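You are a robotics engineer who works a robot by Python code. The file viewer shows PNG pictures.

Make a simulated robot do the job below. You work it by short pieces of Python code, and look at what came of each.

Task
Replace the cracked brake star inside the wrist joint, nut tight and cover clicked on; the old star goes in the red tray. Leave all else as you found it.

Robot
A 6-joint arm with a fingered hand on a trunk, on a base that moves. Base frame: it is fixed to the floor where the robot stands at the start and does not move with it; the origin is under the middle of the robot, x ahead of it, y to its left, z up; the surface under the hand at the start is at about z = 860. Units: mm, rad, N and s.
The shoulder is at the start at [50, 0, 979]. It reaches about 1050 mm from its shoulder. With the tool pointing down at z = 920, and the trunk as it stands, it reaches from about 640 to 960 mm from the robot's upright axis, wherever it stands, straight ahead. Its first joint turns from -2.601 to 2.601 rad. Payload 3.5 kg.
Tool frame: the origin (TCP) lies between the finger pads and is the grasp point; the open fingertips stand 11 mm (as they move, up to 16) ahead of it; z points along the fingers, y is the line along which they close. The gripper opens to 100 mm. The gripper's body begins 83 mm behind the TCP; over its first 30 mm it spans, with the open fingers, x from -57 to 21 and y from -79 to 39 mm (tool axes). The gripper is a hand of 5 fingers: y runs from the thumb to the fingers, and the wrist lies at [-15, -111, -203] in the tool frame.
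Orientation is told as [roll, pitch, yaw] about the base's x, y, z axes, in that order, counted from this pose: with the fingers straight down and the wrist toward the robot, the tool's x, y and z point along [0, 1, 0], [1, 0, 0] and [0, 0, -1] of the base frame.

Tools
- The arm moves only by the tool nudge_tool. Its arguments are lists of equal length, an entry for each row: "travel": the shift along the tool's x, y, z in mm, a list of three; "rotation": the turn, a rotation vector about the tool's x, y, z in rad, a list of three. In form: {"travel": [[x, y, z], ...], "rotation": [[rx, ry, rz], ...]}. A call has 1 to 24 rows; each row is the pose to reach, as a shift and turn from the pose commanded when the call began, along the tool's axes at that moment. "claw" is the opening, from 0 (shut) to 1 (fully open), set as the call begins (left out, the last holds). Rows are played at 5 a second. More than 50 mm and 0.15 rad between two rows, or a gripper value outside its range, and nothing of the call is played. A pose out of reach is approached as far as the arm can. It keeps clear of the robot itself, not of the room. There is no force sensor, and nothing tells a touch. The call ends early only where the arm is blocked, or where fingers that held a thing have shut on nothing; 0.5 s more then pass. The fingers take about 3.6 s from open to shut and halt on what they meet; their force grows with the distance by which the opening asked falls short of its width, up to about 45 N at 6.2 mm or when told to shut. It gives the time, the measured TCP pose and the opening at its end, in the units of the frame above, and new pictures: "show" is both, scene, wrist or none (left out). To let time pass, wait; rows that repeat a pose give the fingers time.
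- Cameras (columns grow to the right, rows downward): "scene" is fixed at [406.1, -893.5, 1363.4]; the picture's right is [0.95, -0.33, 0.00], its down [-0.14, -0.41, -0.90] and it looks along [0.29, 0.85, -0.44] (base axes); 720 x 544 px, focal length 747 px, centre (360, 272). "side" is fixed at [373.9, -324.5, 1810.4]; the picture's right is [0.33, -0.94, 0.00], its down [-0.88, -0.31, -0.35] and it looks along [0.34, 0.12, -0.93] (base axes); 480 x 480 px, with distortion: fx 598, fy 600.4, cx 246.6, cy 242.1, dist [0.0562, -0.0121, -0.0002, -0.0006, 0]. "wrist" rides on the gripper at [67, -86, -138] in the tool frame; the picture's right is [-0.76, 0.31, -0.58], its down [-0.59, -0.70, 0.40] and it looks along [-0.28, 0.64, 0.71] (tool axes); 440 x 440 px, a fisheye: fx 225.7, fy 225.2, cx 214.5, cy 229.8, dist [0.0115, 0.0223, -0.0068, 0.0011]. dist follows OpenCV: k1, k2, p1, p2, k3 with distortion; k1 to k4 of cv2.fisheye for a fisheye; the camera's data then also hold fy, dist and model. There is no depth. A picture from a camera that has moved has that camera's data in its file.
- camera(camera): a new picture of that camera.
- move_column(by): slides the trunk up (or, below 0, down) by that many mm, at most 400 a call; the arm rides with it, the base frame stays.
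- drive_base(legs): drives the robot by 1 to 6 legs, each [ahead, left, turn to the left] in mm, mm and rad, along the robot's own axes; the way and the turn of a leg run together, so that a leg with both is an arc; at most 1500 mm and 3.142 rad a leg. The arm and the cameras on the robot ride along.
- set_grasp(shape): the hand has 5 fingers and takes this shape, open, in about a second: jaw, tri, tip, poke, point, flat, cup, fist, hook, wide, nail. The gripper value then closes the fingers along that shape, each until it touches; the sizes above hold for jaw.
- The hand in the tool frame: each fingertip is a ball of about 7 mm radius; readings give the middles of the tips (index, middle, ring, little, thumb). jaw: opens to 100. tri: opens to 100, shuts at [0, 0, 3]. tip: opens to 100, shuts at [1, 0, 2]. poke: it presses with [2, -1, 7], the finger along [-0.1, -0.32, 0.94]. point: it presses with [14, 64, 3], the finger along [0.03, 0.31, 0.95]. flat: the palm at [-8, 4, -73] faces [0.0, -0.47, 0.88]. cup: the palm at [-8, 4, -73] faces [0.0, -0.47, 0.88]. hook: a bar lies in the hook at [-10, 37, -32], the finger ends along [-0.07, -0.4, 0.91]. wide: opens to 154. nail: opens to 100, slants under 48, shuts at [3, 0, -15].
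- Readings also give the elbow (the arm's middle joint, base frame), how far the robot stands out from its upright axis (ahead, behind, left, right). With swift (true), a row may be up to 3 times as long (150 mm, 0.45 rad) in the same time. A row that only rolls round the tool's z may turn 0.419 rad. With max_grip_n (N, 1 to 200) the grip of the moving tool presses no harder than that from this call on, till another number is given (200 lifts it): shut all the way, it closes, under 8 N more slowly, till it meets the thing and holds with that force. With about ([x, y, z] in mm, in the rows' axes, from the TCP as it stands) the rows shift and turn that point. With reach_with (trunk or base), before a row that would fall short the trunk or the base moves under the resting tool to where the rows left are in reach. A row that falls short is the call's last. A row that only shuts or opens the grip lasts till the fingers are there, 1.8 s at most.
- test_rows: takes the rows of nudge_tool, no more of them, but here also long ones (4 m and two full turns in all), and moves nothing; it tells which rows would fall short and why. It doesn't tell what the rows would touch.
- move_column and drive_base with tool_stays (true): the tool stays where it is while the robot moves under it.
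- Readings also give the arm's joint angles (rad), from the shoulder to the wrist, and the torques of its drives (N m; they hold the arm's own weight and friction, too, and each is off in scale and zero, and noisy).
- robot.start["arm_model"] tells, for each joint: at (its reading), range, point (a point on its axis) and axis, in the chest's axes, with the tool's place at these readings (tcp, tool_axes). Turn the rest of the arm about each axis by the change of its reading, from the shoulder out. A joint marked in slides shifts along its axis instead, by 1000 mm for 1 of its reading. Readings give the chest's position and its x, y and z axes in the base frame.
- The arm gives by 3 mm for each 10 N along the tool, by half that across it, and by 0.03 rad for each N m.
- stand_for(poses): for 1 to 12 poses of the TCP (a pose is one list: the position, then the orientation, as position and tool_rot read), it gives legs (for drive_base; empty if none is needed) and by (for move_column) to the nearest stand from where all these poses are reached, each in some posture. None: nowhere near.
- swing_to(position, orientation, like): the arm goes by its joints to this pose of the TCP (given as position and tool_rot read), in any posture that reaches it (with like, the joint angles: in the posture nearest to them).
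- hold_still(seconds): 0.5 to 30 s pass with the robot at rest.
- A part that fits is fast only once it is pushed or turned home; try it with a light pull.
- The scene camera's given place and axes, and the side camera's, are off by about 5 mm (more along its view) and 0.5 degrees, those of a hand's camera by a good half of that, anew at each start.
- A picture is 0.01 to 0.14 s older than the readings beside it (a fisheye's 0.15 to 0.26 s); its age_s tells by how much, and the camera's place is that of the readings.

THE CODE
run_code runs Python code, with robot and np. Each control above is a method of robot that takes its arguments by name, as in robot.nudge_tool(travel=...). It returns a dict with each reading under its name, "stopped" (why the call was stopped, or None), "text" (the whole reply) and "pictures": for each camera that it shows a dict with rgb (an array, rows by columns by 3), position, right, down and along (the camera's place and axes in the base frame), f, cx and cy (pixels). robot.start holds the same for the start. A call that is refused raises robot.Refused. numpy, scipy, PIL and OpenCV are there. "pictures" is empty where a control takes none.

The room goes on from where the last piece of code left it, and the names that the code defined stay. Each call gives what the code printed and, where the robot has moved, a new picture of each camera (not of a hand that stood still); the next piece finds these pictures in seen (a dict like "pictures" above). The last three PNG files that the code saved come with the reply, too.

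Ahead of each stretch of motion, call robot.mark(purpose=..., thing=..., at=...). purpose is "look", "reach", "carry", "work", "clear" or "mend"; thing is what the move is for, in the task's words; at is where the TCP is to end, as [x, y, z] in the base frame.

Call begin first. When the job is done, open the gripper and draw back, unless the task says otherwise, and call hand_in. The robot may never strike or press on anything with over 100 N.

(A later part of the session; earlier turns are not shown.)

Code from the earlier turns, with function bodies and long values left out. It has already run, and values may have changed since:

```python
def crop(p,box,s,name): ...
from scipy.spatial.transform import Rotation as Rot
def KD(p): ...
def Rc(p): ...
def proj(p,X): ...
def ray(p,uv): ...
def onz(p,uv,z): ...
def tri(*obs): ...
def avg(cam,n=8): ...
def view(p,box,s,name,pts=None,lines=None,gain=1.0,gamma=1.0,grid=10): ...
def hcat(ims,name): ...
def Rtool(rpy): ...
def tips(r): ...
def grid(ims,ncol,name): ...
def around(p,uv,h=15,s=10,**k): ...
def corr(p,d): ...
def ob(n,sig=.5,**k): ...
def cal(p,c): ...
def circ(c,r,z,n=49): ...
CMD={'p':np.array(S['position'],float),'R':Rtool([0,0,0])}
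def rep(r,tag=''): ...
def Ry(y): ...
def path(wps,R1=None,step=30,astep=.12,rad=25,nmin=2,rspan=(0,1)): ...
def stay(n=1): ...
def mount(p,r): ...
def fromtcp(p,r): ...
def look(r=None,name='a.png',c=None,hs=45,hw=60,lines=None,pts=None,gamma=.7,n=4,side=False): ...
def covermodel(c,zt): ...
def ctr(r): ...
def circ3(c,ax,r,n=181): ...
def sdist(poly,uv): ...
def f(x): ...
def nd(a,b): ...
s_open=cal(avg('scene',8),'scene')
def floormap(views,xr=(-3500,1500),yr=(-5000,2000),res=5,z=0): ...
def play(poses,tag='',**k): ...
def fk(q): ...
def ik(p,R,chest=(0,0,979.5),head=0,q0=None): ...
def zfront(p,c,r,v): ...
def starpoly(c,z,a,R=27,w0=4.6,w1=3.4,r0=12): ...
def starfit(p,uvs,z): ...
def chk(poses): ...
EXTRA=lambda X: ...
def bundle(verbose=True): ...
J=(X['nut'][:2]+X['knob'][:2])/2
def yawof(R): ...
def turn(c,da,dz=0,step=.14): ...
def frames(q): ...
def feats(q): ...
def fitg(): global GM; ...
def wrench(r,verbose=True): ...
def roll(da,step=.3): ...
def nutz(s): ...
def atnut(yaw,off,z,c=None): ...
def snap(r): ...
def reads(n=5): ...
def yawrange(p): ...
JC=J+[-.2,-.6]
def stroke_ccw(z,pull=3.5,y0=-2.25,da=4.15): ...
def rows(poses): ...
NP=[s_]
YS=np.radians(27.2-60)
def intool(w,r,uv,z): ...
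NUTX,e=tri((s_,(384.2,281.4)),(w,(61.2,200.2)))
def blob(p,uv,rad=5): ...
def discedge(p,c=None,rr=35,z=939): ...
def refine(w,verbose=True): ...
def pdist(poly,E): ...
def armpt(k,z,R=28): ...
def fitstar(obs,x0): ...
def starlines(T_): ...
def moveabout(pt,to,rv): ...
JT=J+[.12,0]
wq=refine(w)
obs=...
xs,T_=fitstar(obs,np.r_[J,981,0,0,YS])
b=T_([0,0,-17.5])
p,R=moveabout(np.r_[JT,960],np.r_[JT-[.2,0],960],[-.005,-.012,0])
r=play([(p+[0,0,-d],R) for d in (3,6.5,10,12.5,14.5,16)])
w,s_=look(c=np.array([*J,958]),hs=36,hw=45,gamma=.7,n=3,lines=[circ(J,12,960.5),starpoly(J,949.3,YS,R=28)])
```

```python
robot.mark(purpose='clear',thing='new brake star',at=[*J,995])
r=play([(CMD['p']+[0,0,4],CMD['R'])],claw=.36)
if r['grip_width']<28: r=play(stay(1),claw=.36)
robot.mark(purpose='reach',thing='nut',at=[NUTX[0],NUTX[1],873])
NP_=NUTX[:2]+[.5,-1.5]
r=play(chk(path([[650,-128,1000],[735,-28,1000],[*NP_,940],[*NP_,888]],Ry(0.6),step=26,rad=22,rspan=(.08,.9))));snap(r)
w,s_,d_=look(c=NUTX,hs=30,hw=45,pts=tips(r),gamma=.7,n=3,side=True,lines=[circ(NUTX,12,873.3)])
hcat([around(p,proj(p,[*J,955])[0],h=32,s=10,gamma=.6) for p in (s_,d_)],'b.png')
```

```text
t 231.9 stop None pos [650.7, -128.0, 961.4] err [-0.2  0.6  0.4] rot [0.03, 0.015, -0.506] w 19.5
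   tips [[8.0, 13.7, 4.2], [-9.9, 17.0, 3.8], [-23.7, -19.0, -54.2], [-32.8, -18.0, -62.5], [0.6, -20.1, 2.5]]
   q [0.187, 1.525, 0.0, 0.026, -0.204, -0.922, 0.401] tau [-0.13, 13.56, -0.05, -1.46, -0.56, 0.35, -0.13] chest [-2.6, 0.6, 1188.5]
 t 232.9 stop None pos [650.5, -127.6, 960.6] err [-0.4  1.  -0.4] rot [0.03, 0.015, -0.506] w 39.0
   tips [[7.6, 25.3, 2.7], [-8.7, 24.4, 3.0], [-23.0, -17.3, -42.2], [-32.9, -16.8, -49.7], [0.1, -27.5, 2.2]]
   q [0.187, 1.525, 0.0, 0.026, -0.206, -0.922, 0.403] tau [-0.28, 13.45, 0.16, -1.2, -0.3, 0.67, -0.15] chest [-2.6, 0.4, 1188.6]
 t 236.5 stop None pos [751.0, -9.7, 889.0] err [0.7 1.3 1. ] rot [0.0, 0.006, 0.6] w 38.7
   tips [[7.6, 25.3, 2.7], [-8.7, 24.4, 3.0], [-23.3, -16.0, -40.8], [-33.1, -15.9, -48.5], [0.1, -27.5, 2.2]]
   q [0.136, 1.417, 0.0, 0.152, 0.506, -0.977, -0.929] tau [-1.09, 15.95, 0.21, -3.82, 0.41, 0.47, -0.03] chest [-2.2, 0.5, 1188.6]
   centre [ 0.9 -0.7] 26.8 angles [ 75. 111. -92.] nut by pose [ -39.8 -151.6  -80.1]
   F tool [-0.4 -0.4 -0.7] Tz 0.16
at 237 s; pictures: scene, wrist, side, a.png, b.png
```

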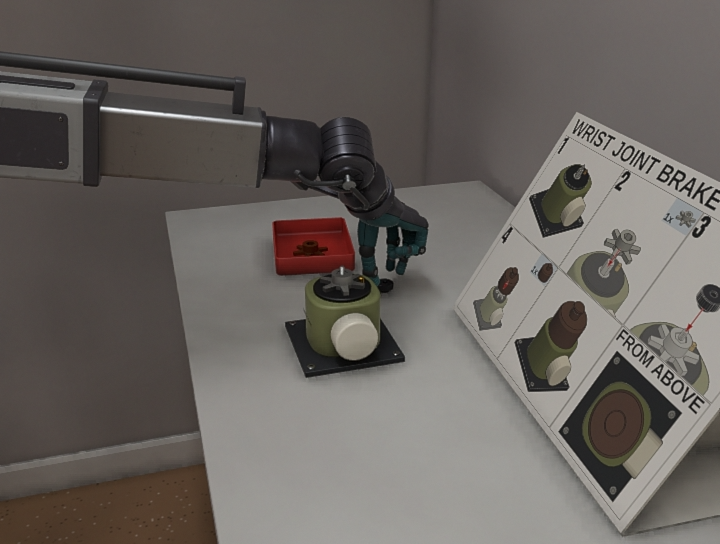

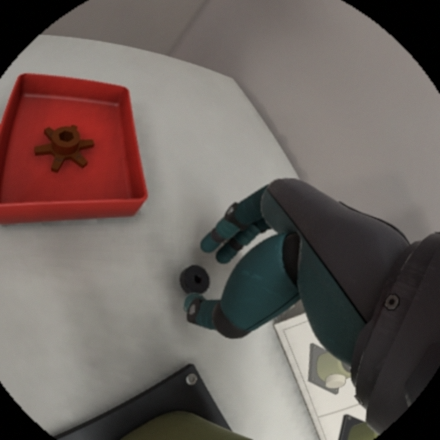

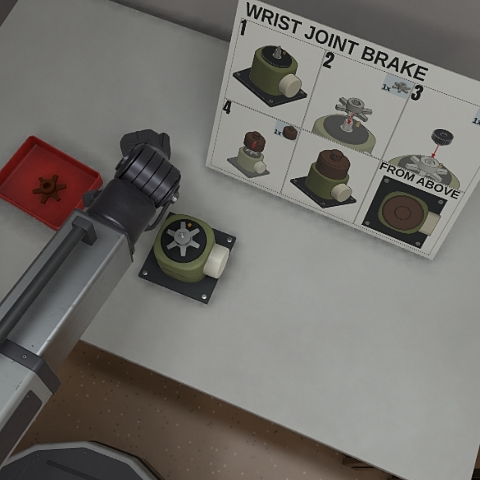

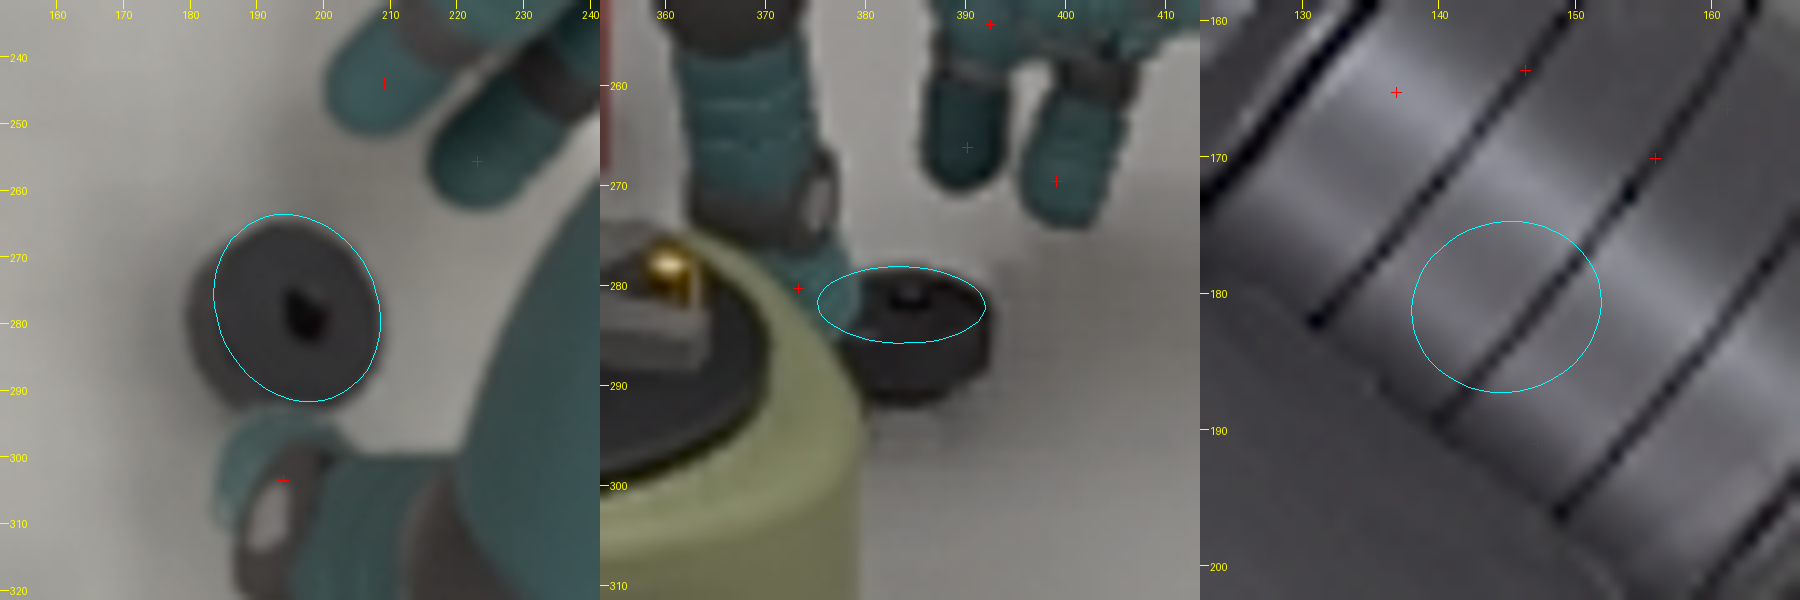

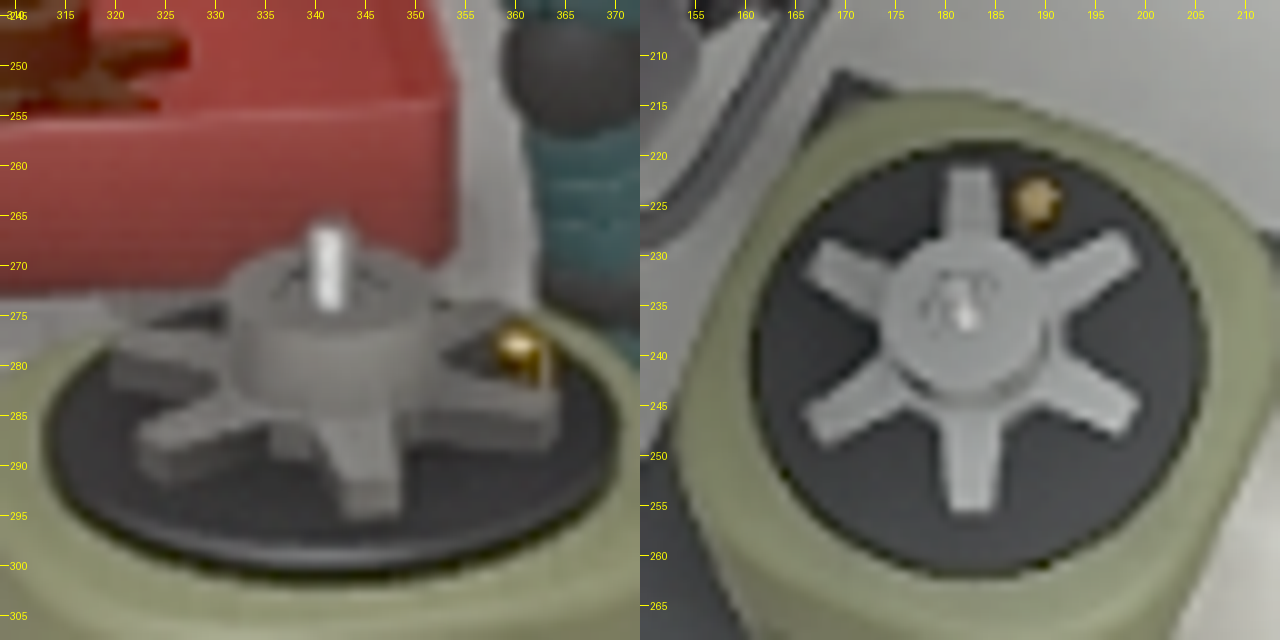

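```python
t=intool(w,r,(196.7,278.4),873.0);print(t)
p=CMD['p']+CMD['R']@np.array([t[0]-.5,t[1]+.3,0]);p[2]=872.2
r=play(path([p],step=8));snap(r)
r=play(stay(1),claw=.14,max_grip_n=8);snap(r)
w,s_=look(c=NUTX,hs=30,hw=50,gamma=.7,n=2,name='b.png')
assert 15<r['grip_width']<24
robot.mark(purpose='carry',thing='nut onto the stud',at=[*J,978])
r=play(chk(path([p+[0,0,70],[735,-28,1000],[*JC,1000],[*JC,987]],Ry(1.9),step=24,rad=25,rspan=(.1,.9))));snap(r)
w,s_=look(c=np.array([*J,975]),hs=30,hw=40,gamma=.6,n=5);wq=refine(w)
hcat([view(wq,(170,245,232,305),13,None,gamma=.55,grid=5,pts=proj(wq,[[*J,969.5],[*J,960.5]]),lines=[proj(wq,circ(J,12,960.5))]),view(s_,(320,240,365,290),16,None,gamma=.55,grid=5)],'a.png')
```

```text
[ 0.169 -1.195 16.007]
 t 237.4 stop None pos [749.3, -9.7, 872.7] err [-0.5  2.1  0.5] rot [0.0, 0.006, 0.6] w 38.7
   tips [[7.6, 25.3, 2.7], [-8.7, 24.4, 3.0], [-23.3, -16.0, -40.8], [-33.1, -15.9, -48.5], [0.1, -27.5, 2.2]]
   q [0.136, 1.393, 0.0, 0.154, 0.515, -0.955, -0.944] tau [-1.0, 16.37, -0.1, -5.01, 0.43, 0.41, -0.11] chest [-2.2, 0.5, 1188.6]
   centre [ 0.9 -0.7] 26.8 angles [ 75. 111. -92.] nut by pose [ -40.7 -150.3  -96.4]
   F tool [-0.4  0.1  0.2] Tz 0.05
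 t 238.9 stop None pos [749.3, -9.6, 873.1] err [-0.5  2.2  0.9] rot [0.0, 0.006, 0.599] w 20.8
   tips [[8.7, 17.0, 4.0], [-8.5, 15.8, 4.8], [-23.5, -18.3, -47.3], [-31.3, -17.9, -56.0], [0.4, -16.9, 2.5]]
   q [0.136, 1.393, 0.0, 0.154, 0.515, -0.955, -0.944] tau [-0.46, 16.36, -0.32, -4.9, 0.39, 0.23, -0.13] chest [-2.3, 0.5, 1188.6]
   centre [1.2 0.9] 17.8 angles [ 65. 123. -93.] nut by pose [ -40.9 -150.3  -96. ]
   F tool [-0.1  0.6  0.3] Tz -0.05
 t 243.1 stop None pos [648.9, -129.8, 987.3] err [ 0.4 -1.4  0.3] rot [0.003, -0.004, 1.903] w 22.1
   tips [[8.2, 15.8, 3.9], [-8.4, 15.5, 2.7], [-23.2, -20.4, -54.9], [-32.4, -17.4, -63.3], [-0.1, -16.7, 2.4]]
   q [0.339, 1.574, 0.0, 0.209, 0.534, -1.962, -2.133] tau [-0.35, 16.67, -0.44, -0.21, 0.49, -0.49, -0.07] chest [-2.2, 0.1, 1188.6]
   centre [0.2 0.5] 17.2 angles [ 62. 120. -91.] nut by pose [-0.5  1.9 17.3]
   F tool [-0.2 -0.  -0.7] Tz 0.06
refine [] 45 [ 2.56  -1.528  0.864  0.002  0.002 -0.    35.229] shift [0.427 2.697 1.476] cost 5.3
at 243 s; pictures: scene, wrist, side, b.png, a.png
```

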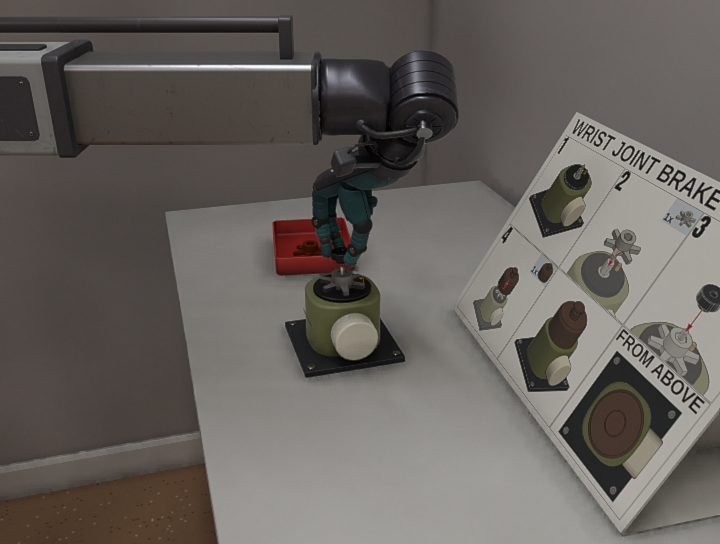

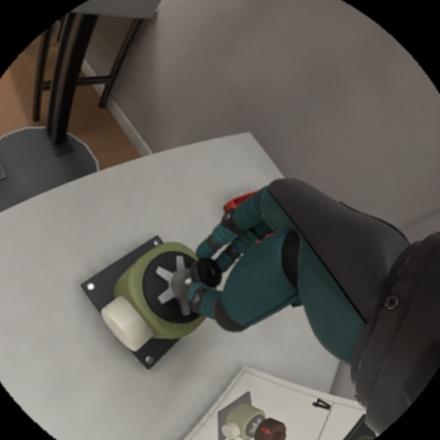

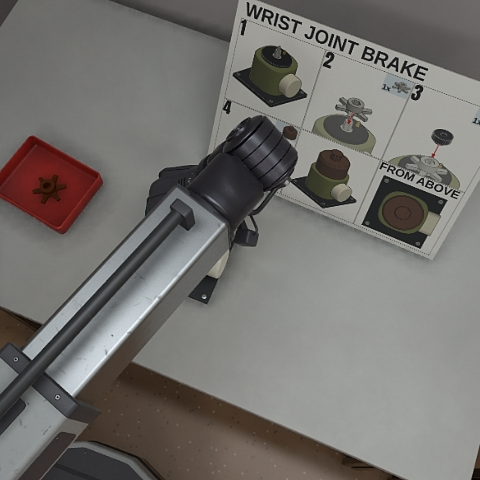

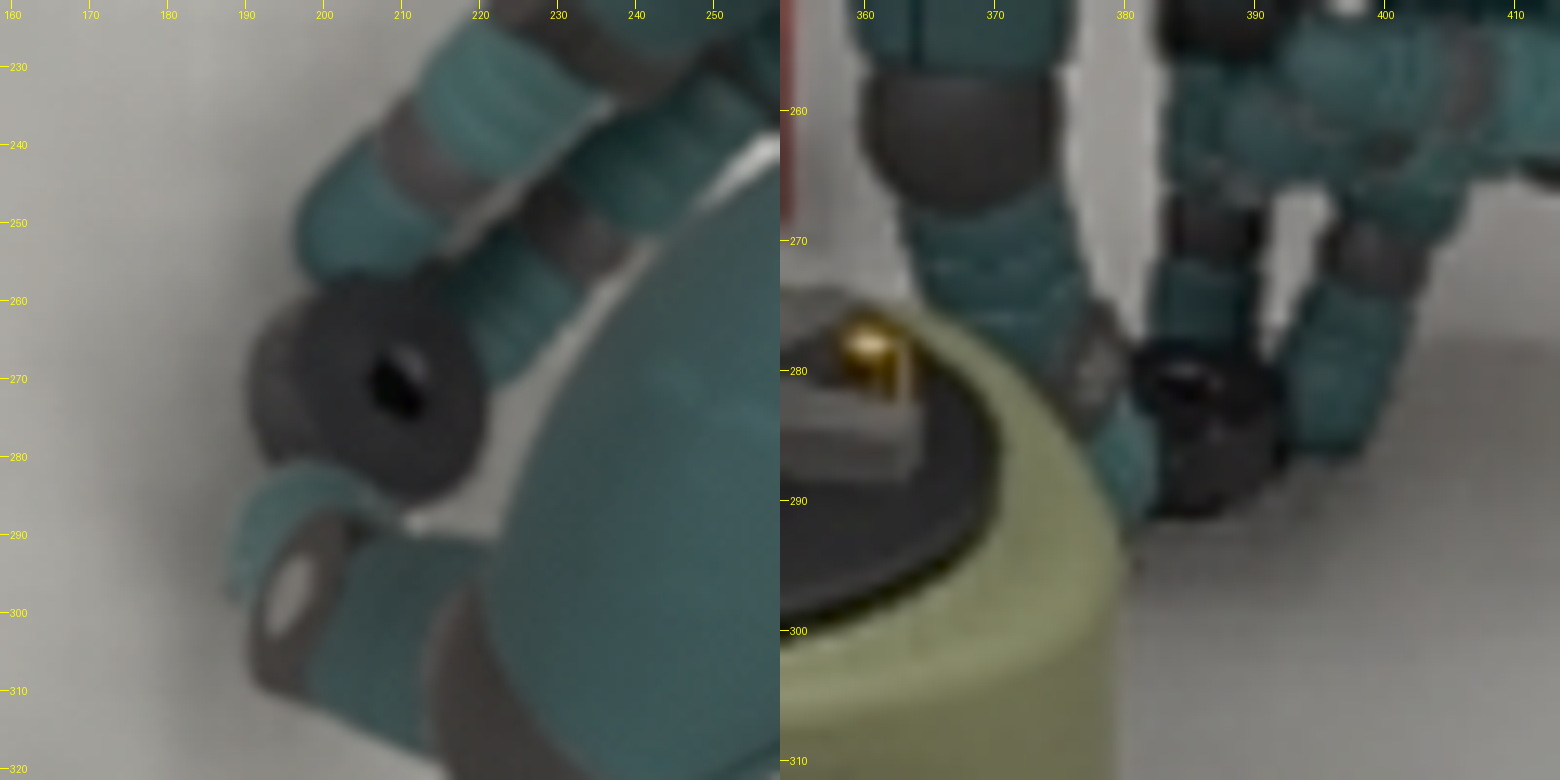

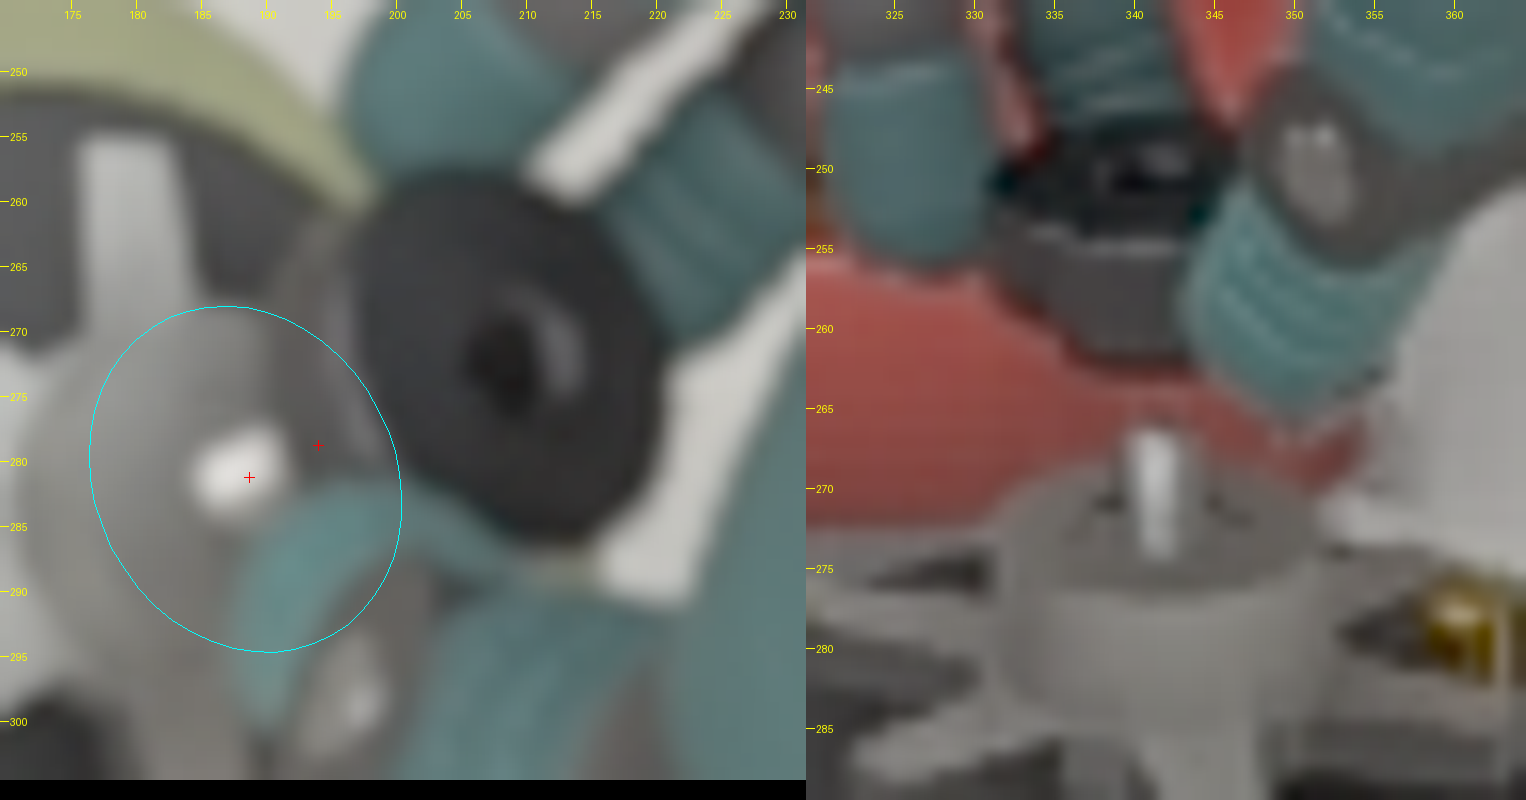

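```python
wq=refine(refine(w))
NT,e=tri((wq,(209.2,271.8)),(s_,(340.5,250.3)));print(NT,e,JT)
L=[circ(NT,12,NT[2]-.5),circ(NT,12,NT[2]-9.3),circ(NT,4.3,NT[2]),circ(NT,7.5,NT[2]-13),circ(J,12,960.5),circ(J,35,940)]
hcat([view(wq,(170,245,232,305),13,None,gamma=.55,grid=5,pts=proj(wq,[[*J,969.5],[*J,960.5]]),lines=[proj(wq,m) for m in L]),view(s_,(320,240,365,290),16,None,gamma=.55,grid=5,lines=[proj(s_,m) for m in L])],'a.png')
```

```text
refine [] 45 [ 2.56  -1.528  0.864  0.002  0.002 -0.    35.229] shift [0.427 2.697 1.476] cost 5.3
refine ['s1', 's2', 's3'] 48 [ 0.219 -0.35  -1.401  0.001  0.002 -0.    35.384] shift [-0.217 -0.703  1.262] cost 9.6
[ 649.667 -123.636  987.703] [[-0.2, -0.5], [0.4, -0.0]] [ 648.86  -127.823]
at 243 s; pictures: a.png
```

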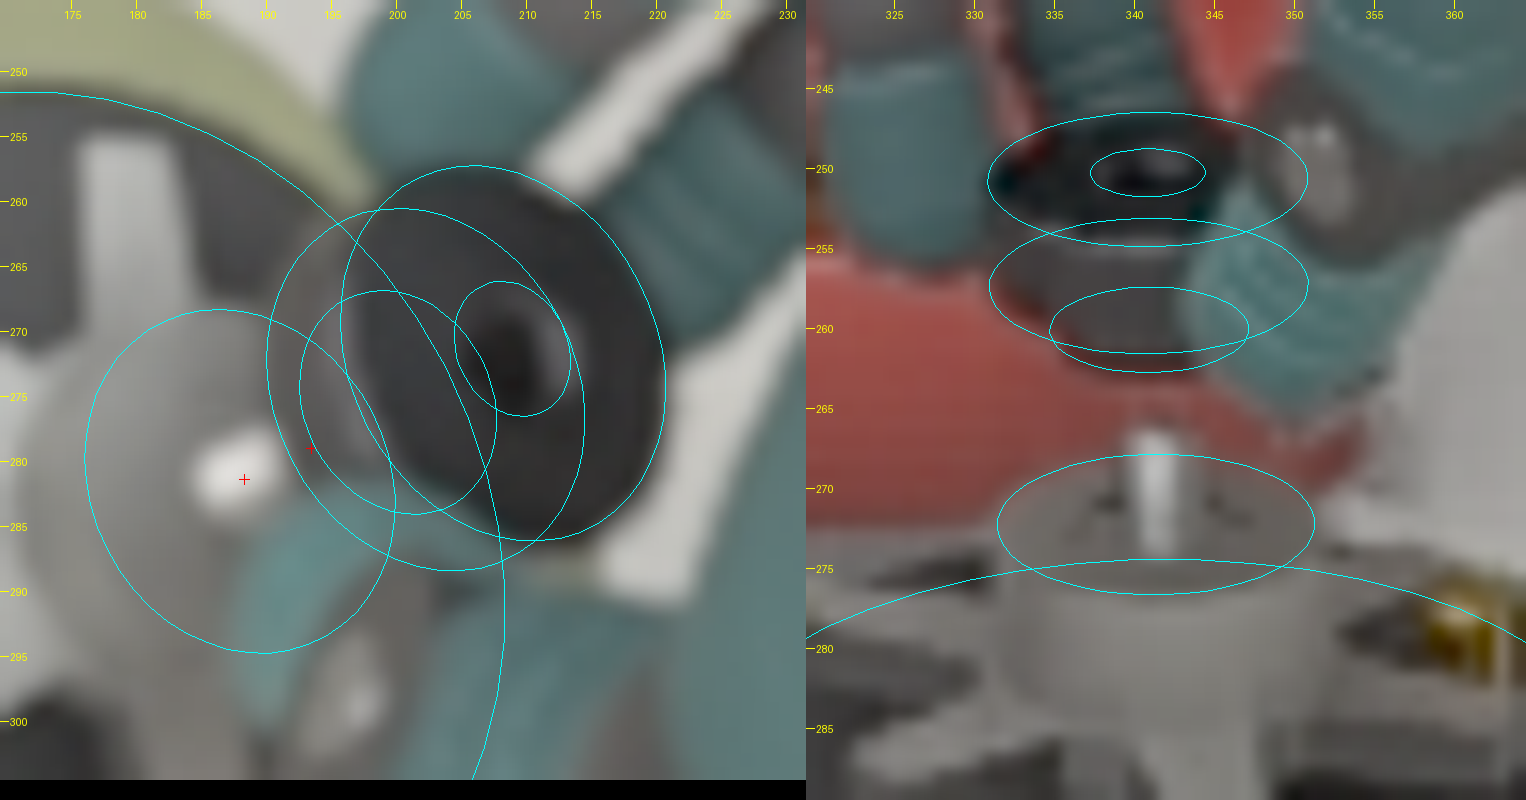

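```python
p=CMD['p']+[.45,-1.7,0];R=CMD['R']
r=play([(p+[0,0,-d],R) for d in (2,4.5,7,9,11,12.5)]);snap(r)
w,s_=look(c=np.array([*J,972]),hs=30,hw=40,gamma=.6,n=4)
L=[circ(J,12,977.6-.5),circ(J,12,977.6-9.3),circ(J,4.3,977.6)]
hcat([view(w,(170,245,232,305),11,None,gamma=.55,grid=5),view(s_,(320,245,365,290),14,None,gamma=.55,grid=5,lines=[proj(s_,m) for m in L]),view(NP[0],(326,245,356,290),14,None,gamma=.55,grid=5,lines=[proj(s_,m) for m in L])],'a.png')
```

```text
t 244.6 stop None pos [648.1, -129.4, 974.6] err [-0.9  0.7  0.1] rot [0.003, -0.004, 1.903] w 21.5
   tips [[8.2, 15.8, 3.9], [-8.4, 15.5, 2.7], [-23.2, -20.4, -54.9], [-32.4, -17.4, -63.3], [-0.1, -16.7, 2.4]]
   q [0.339, 1.557, 0.0, 0.211, 0.532, -1.948, -2.143] tau [0.18, 15.47, -0.33, 0.6, 0.0, -0.05, -0.14] chest [-2.6, 0.4, 1188.7]
   centre [0.2 0.5] 17.2 angles [ 62. 120. -91.] nut by pose [-1.1  1.3  4.6]
   F tool [ 0.1  1.6 -3.5] Tz 0.03
at 245 s; pictures: scene, wrist, side, a.png
```

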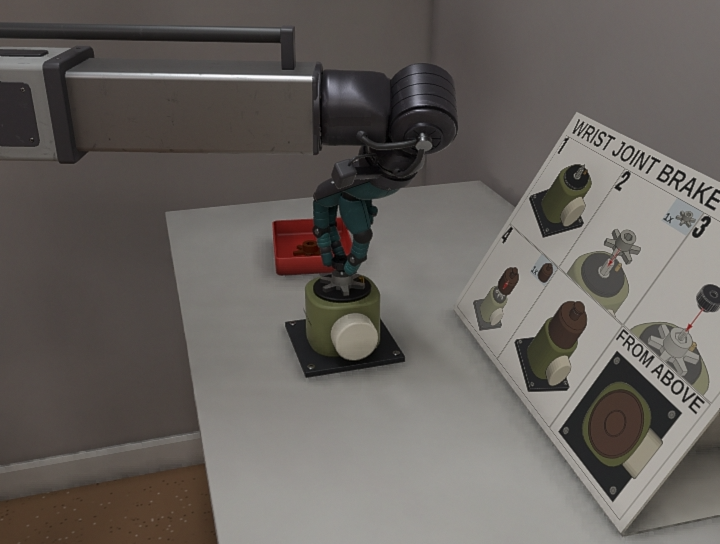

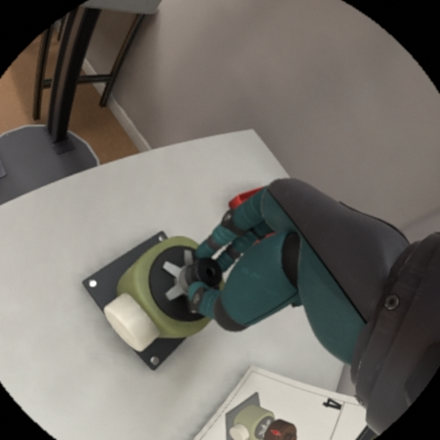

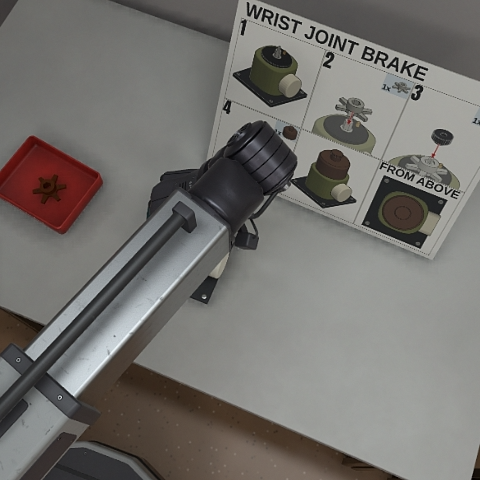

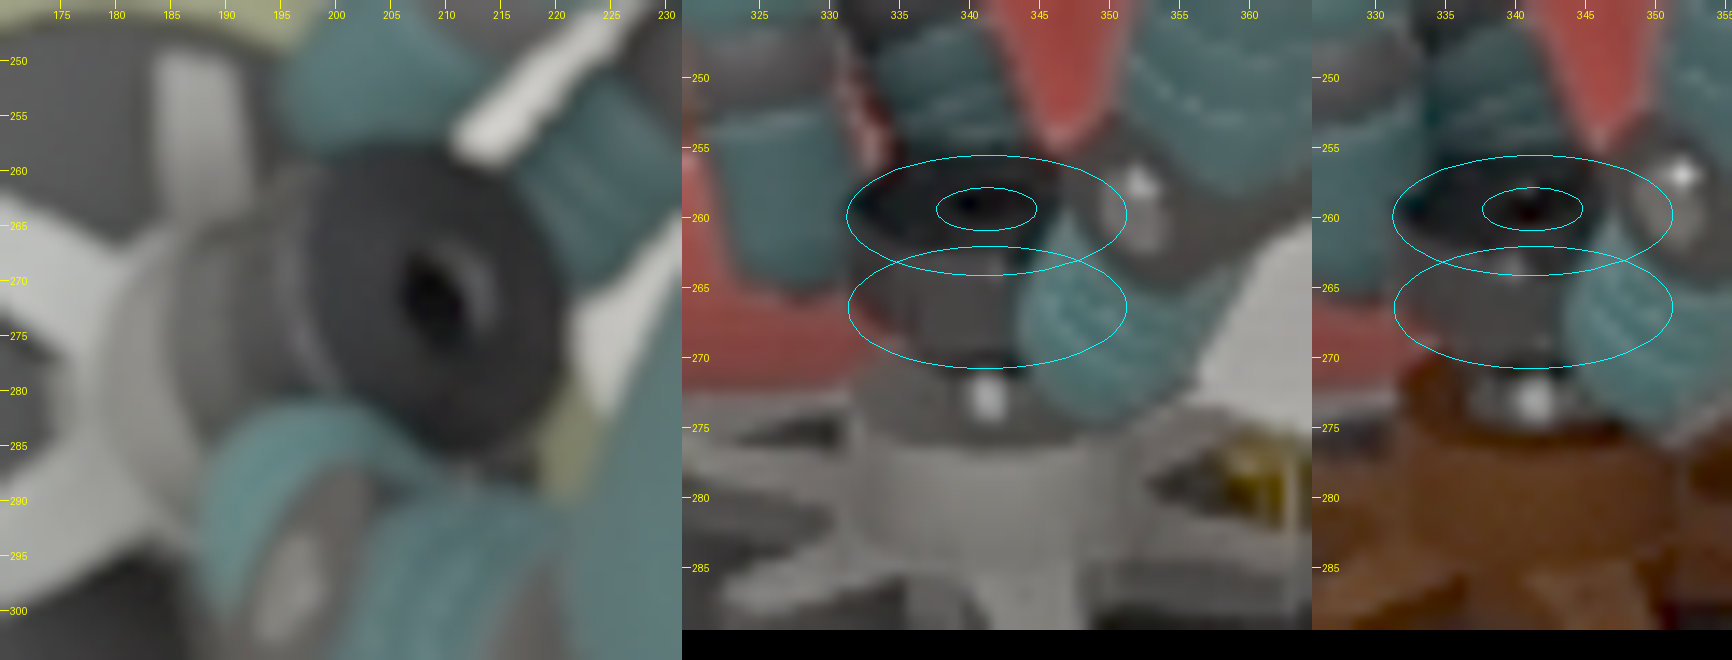

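```python
robot.mark(purpose='work',thing='nut (screw on)',at=[*J,974])
def spiral(p1,y1,step=.2):
    yc=yawof(CMD['R']);n=int(np.ceil(abs(yc-y1)/step));p0=CMD['p'].copy();p1=np.array(p1,float)
    return [(p0+(p1-p0)*t,Ry(yc+(y1-yc)*t)) for t in np.arange(1,n+1)/n]
P_=spiral([*JC,973.8],-2.25);P_+=[(P_[-1][0]+[0,0,3.7],P_[-1][1])]
r=play(chk(P_),swift=True);snap(r);TIN=4.15
w,s_=look(c=np.array([*J,972]),hs=30,hw=40,gamma=.6,n=2)
```

```text
t 249.2 stop None pos [649.3, -126.4, 977.0] err [ 0.8  2.  -0.5] rot [0.009, -0.002, -2.246] w 17.8
   tips [[8.2, 15.8, 4.7], [-8.1, 15.2, 4.2], [-23.2, -20.4, -54.9], [-32.4, -17.4, -63.3], [-1.3, -17.9, 2.8]]
   q [0.045, 1.557, 0.0, 0.176, -0.55, -1.918, 2.108] tau [0.31, 18.6, -0.45, 2.17, -1.21, -0.23, 0.02] chest [-2.2, 0.5, 1188.4]
   centre [ 0.6 -0.3] 17.8 angles [ 65. 119. -96.] nut by pose [0.4 1.4 7. ]
   F tool [-2.5  0.3  3.2] Tz 0.08
at 249 s; pictures: scene, wrist, side, a.png
```

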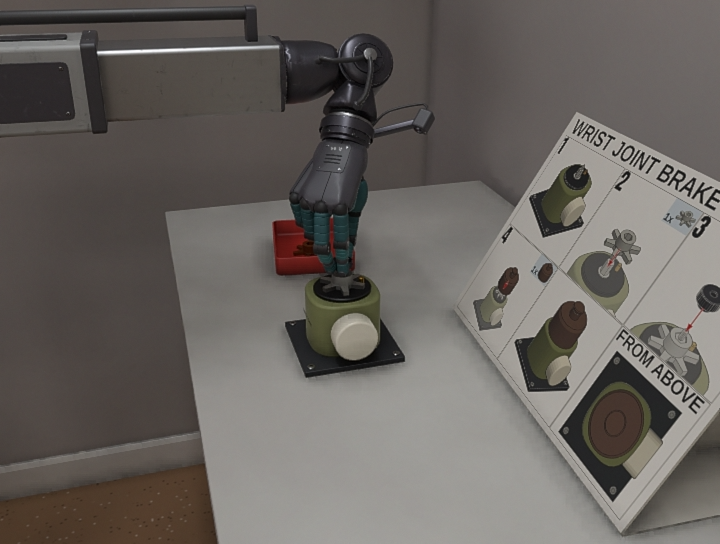

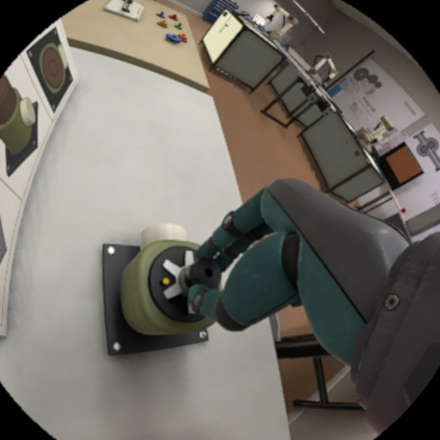

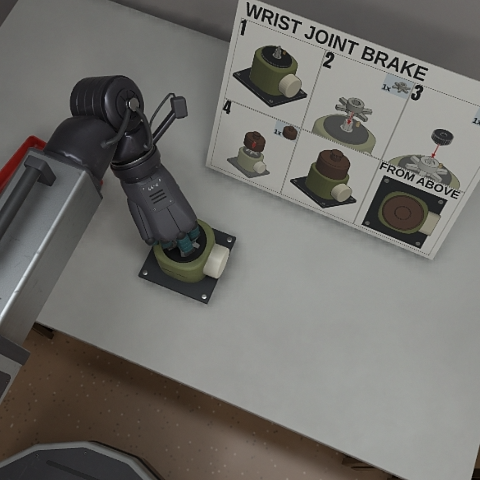

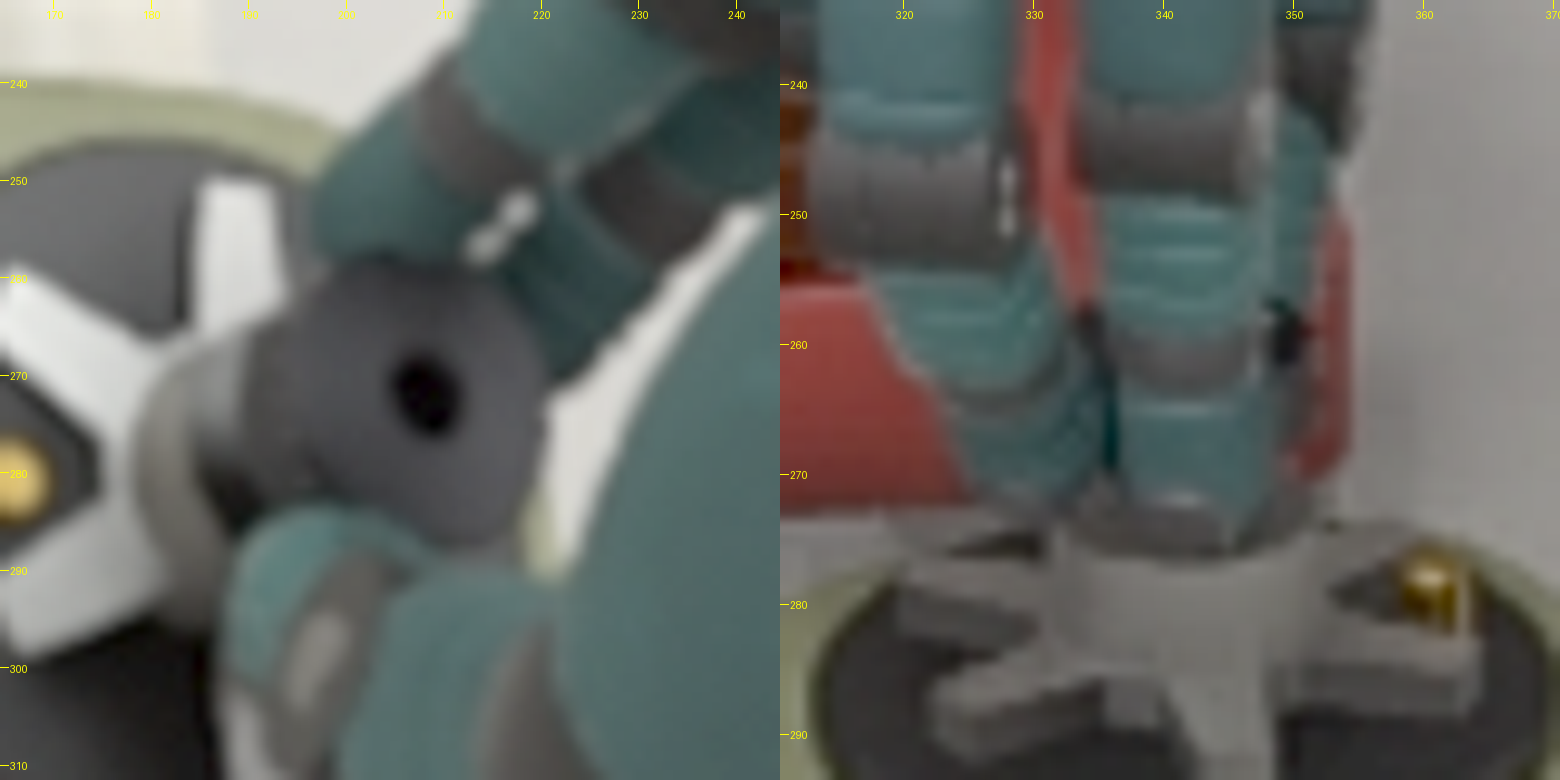

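```python
NQ=[]
def regrip(z,y0=1.9,force=10,claw=.14):
    r=play(stay(1),claw=.33)
    r=play(chk(spiral([*JC,z],y0,.27)),swift=True)
    NQ.append(cal(avg('scene',3),'scene'))
    r=play(stay(1),claw=claw,max_grip_n=force);snap(r);return r
for k in range(4):
    IM=[];z=975.2-TIN/2/np.pi
    regrip(z)
    r=play(chk(spiral([*JC,z-.7],-2.25,.22)),swift=True);snap(r);TIN+=4.15
    if r['stopped'] or r['fingertips'][4][0]<-3:break
print(TIN)
hcat([view(p,(326,248,356,284),12,None,gain=2.5,gamma=.6,grid=5) for p in NQ+[s_open]],'a.png')
```

```text
t 250.7 stop None pos [648.9, -127.7, 977.2] err [ 0.4  0.7 -0.3] rot [0.004, 0.001, -2.244] w 33.9
   tips [[8.5, 24.7, 3.3], [-7.8, 23.8, 3.8], [-23.0, -17.7, -43.6], [-32.9, -17.2, -52.8], [0.4, -24.5, 2.6]]
   q [0.047, 1.559, 0.0, 0.178, -0.546, -1.92, 2.103] tau [-0.09, 16.28, -0.14, -0.57, -0.71, -0.44, -0.08] chest [-2.3, 0.5, 1188.6]
 t 254.3 stop None pos [650.1, -129.3, 975.3] err [ 1.6 -0.9  0.8] rot [-0.003, 0.001, 1.903] w 33.5
   tips [[8.5, 24.7, 3.3], [-7.8, 23.8, 3.8], [-22.3, -17.5, -40.9], [-32.4, -15.8, -48.3], [-0.1, -24.2, 3.2]]
   q [0.339, 1.555, 0.0, 0.209, 0.532, -1.941, -2.145] tau [-0.56, 16.38, -0.39, -0.24, 0.42, -0.59, -0.04] chest [-2.1, 0.2, 1188.6]
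 t 255.8 stop None pos [649.9, -129.5, 975.3] err [ 1.4 -1.1  0.8] rot [0.002, -0.004, 1.903] w 20.2
   tips [[9.1, 15.4, 3.9], [-9.3, 16.4, 3.4], [-23.0, -17.4, -47.2], [-30.5, -17.8, -55.7], [0.4, -16.5, 2.8]]
   q [0.339, 1.555, 0.0, 0.209, 0.532, -1.943, -2.142] tau [-1.2, 17.27, -0.08, -0.55, 0.74, -0.55, -0.07] chest [-0.4, -0.5, 1186.7]
   centre [-0.9  1. ] 17.5 angles [ 55. 119. -86.] nut by pose [0.5 1.9 5.3]
   F tool [ 0.5 -0.9  0.3] Tz 0.02
 t 260.1 stop None pos [649.8, -127.0, 973.7] err [ 1.3  1.4 -0.1] rot [0.008, -0.004, -2.249] w 19.9
   tips [[7.3, 16.5, 2.6], [-9.3, 16.4, 3.4], [-22.5, -19.3, -54.9], [-32.3, -17.6, -63.0], [-1.2, -17.0, 2.8]]
   q [0.047, 1.553, 0.0, 0.178, -0.55, -1.916, 2.11] tau [0.94, 15.98, -0.12, -1.86, -1.13, -0.59, -0.1] chest [0.1, 0.8, 1188.5]
   centre [-0.9  0.8] 17.8 angles [ 62. 118. -91.] nut by pose [-0.3  1.3  3.7]
   F tool [-0.3 -2.6 -0.3] Tz -0.11
 t 261.6 stop None pos [649.3, -127.4, 973.7] err [ 0.8  1.  -0.1] rot [0.006, -0.003, -2.245] w 35.2
   tips [[7.6, 23.1, 3.8], [-9.1, 22.6, 3.5], [-23.8, -17.5, -45.2], [-32.9, -17.0, -51.0], [-0.5, -23.5, 2.9]]
   q [0.047, 1.553, 0.0, 0.178, -0.548, -1.915, 2.107] tau [-0.63, 16.05, -0.53, -0.37, -0.75, -0.45, -0.06] chest [-0.2, 0.7, 1188.5]
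 t 265.2 stop None pos [648.8, -128.4, 973.3] err [ 0.3  0.  -0.6] rot [-0.003, 0.0, 1.902] w 36.0
   tips [[7.5, 24.0, 3.8], [-9.1, 22.6, 3.5], [-24.0, -15.9, -41.3], [-33.2, -16.2, -49.3], [0.1, -24.7, 2.6]]
   q [0.339, 1.553, 0.0, 0.209, 0.532, -1.937, -2.143] tau [0.06, 16.41, -0.38, -0.99, 0.46, -0.56, -0.12] chest [-0.1, 0.4, 1188.5]
 t 266.5 stop None pos [648.8, -128.8, 973.5] err [ 0.3 -0.4 -0.4] rot [0.001, -0.004, 1.901] w 22.0
   tips [[8.3, 15.9, 4.8], [-7.6, 16.4, 2.6], [-22.6, -18.1, -46.0], [-31.6, -16.8, -54.0], [-0.7, -18.3, 1.8]]
   q [0.339, 1.553, 0.0, 0.209, 0.532, -1.941, -2.14] tau [-0.43, 16.64, -0.23, -2.24, 0.55, -0.61, -0.05] chest [-0.1, 0.3, 1188.5]
   centre [-0.2 -0.2] 18.2 angles [ 62. 114. -92.] nut by pose [-0.3  0.9  3.5]
   F tool [-1.1 -0.9 -0.7] Tz 0.11
 t 270.8 stop None pos [648.5, -128.0, 972.8] err [-0.   0.4 -0.4] rot [0.008, 0.0, -2.244] w 20.1
   tips [[8.7, 15.5, 3.1], [-8.9, 14.7, 2.8], [-23.1, -19.9, -55.1], [-32.4, -17.1, -61.9], [0.8, -17.3, 2.3]]
   q [0.047, 1.552, 0.0, 0.176, -0.548, -1.909, 2.11] tau [1.39, 15.74, -0.75, -2.51, -0.92, -0.8, -0.04] chest [-0.1, 0.9, 1188.5]
   centre [0.6 0.1] 17.4 angles [ 62. 123. -89.] nut by pose [ 0.1 -0.3  2.8]
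   F tool [ 0.4 -2.8 -0.7] Tz 0.06
 t 272.5 stop None pos [648.4, -128.2, 973.1] err [-0.1  0.2 -0.1] rot [0.002, -0.002, -2.243] w 34.4
   tips [[9.1, 22.1, 4.0], [-8.0, 23.2, 3.9], [-22.7, -17.8, -43.5], [-33.4, -15.4, -51.6], [0.6, -25.8, 2.5]]
   q [0.047, 1.552, 0.0, 0.178, -0.546, -1.915, 2.103] tau [-0.24, 15.69, 0.44, -0.83, -0.73, -0.44, -0.23] chest [-0.2, 0.7, 1188.5]
 t 276.1 stop None pos [648.4, -128.5, 973.0] err [-0.1 -0.1 -0.2] rot [-0.001, -0.001, 1.9] w 34.4
   tips [[9.1, 22.1, 4.0], [-9.0, 23.1, 4.2], [-22.9, -16.7, -41.2], [-32.7, -15.0, -49.1], [-0.1, -25.2, 3.0]]
   q [0.339, 1.553, 0.0, 0.208, 0.534, -1.937, -2.143] tau [-0.62, 16.56, -0.24, -0.53, 0.46, -0.55, -0.07] chest [-0.0, 0.4, 1188.5]
 t 277.6 stop None pos [648.4, -128.9, 972.9] err [-0.1 -0.5 -0.3] rot [0.002, -0.003, 1.898] w 19.7
   tips [[8.0, 16.0, 3.3], [-8.2, 16.2, 3.7], [-23.1, -19.2, -47.9], [-31.3, -16.5, -56.6], [0.6, -16.8, 3.1]]
   q [0.339, 1.552, 0.0, 0.209, 0.534, -1.939, -2.14] tau [-1.33, 16.64, 0.03, -1.8, 0.79, -0.74, 0.0] chest [-0.9, -0.1, 1188.3]
   centre [-0.3  0.6] 17.5 angles [ 62. 117. -87.] nut by pose [-0.7  0.9  2.9]
   F tool [-0.3 -1.8 -0.2] Tz 0.08
 t 282.0 stop None pos [648.3, -126.1, 972.4] err [-0.2  2.3 -0.1] rot [0.002, -0.002, -2.245] w 19.3
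   tips [[9.1, 15.5, 4.0], [-8.9, 15.8, 2.7], [-22.8, -19.6, -54.8], [-31.9, -16.9, -63.2], [0.5, -17.0, 2.4]]
   q [0.047, 1.552, 0.0, 0.178, -0.545, -1.915, 2.107] tau [-0.11, 15.75, 0.1, -2.56, -0.76, -1.05, -0.23] chest [-0.5, 1.0, 1188.4]
   centre [-0.2  0.6] 17.6 angles [ 58. 120. -88.] nut by pose [1.4 1.1 2.4]
   F tool [ 1.7 -1.6  0.2] Tz -0.08
 t 283.5 stop None pos [648.9, -127.9, 972.7] err [0.4 0.5 0.2] rot [-0.002, 0.002, -2.245] w 33.5
   tips [[9.2, 23.0, 4.4], [-8.3, 23.2, 2.9], [-23.0, -17.5, -44.9], [-33.1, -16.5, -53.2], [0.7, -24.5, 2.9]]
   q [0.049, 1.552, 0.0, 0.178, -0.543, -1.916, 2.105] tau [-0.59, 16.23, -0.13, -0.45, -0.68, -0.35, -0.08] chest [-0.7, 0.9, 1188.4]
 t 287.4 stop None pos [648.7, -128.2, 972.8] err [0.2 0.2 0.2] rot [-0.003, -0.005, 1.903] w 33.6
   tips [[9.2, 23.0, 4.4], [-8.3, 23.2, 2.9], [-22.8, -17.5, -41.5], [-33.6, -15.6, -48.4], [0.7, -24.5, 2.9]]
   q [0.339, 1.552, 0.0, 0.208, 0.534, -1.937, -2.145] tau [-0.54, 16.46, -0.38, -0.75, 0.54, -0.44, -0.08] chest [-0.7, 0.5, 1188.4]
 t 288.9 stop None pos [648.7, -127.2, 972.5] err [ 0.2  1.2 -0.1] rot [-0.001, -0.005, 1.901] w 19.6
   tips [[9.5, 14.7, 3.6], [-8.1, 16.1, 3.4], [-23.8, -17.8, -48.2], [-31.0, -18.0, -56.6], [-0.1, -18.0, 1.7]]
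   q [0.339, 1.552, 0.0, 0.209, 0.534, -1.937, -2.143] tau [-1.32, 16.87, -0.54, 0.03, 0.76, -0.51, -0.12] chest [-1.0, -0.3, 1187.9]
   centre [-0.5 -0.1] 17.9 angles [ 56. 115. -89.] nut by pose [ 0.2 -0.6  2.5]
   F tool [ 0.9 -0.8 -0.2] Tz -0.05
 t 293.2 stop None pos [650.6, -127.5, 972.2] err [2.1 0.9 0.3] rot [0.001, -0.004, -2.246] w 17.6
   tips [[9.4, 13.7, 3.6], [-9.0, 14.4, 3.4], [-23.3, -18.8, -54.9], [-32.2, -17.3, -62.2], [-1.0, -17.9, 1.5]]
   q [0.047, 1.55, 0.0, 0.18, -0.548, -1.918, 2.107] tau [0.19, 16.48, -0.83, -2.09, -0.58, -0.78, -0.14] chest [-0.7, 0.1, 1187.9]
   centre [-0.4 -0.6] 17.3 angles [ 56. 120. -92.] nut by pose [-1.3  1.4  2.2]
   F tool [ 1.1 -1.   0.1] Tz -0.02
20.75
at 293 s; pictures: scene, wrist, side, a.png
```

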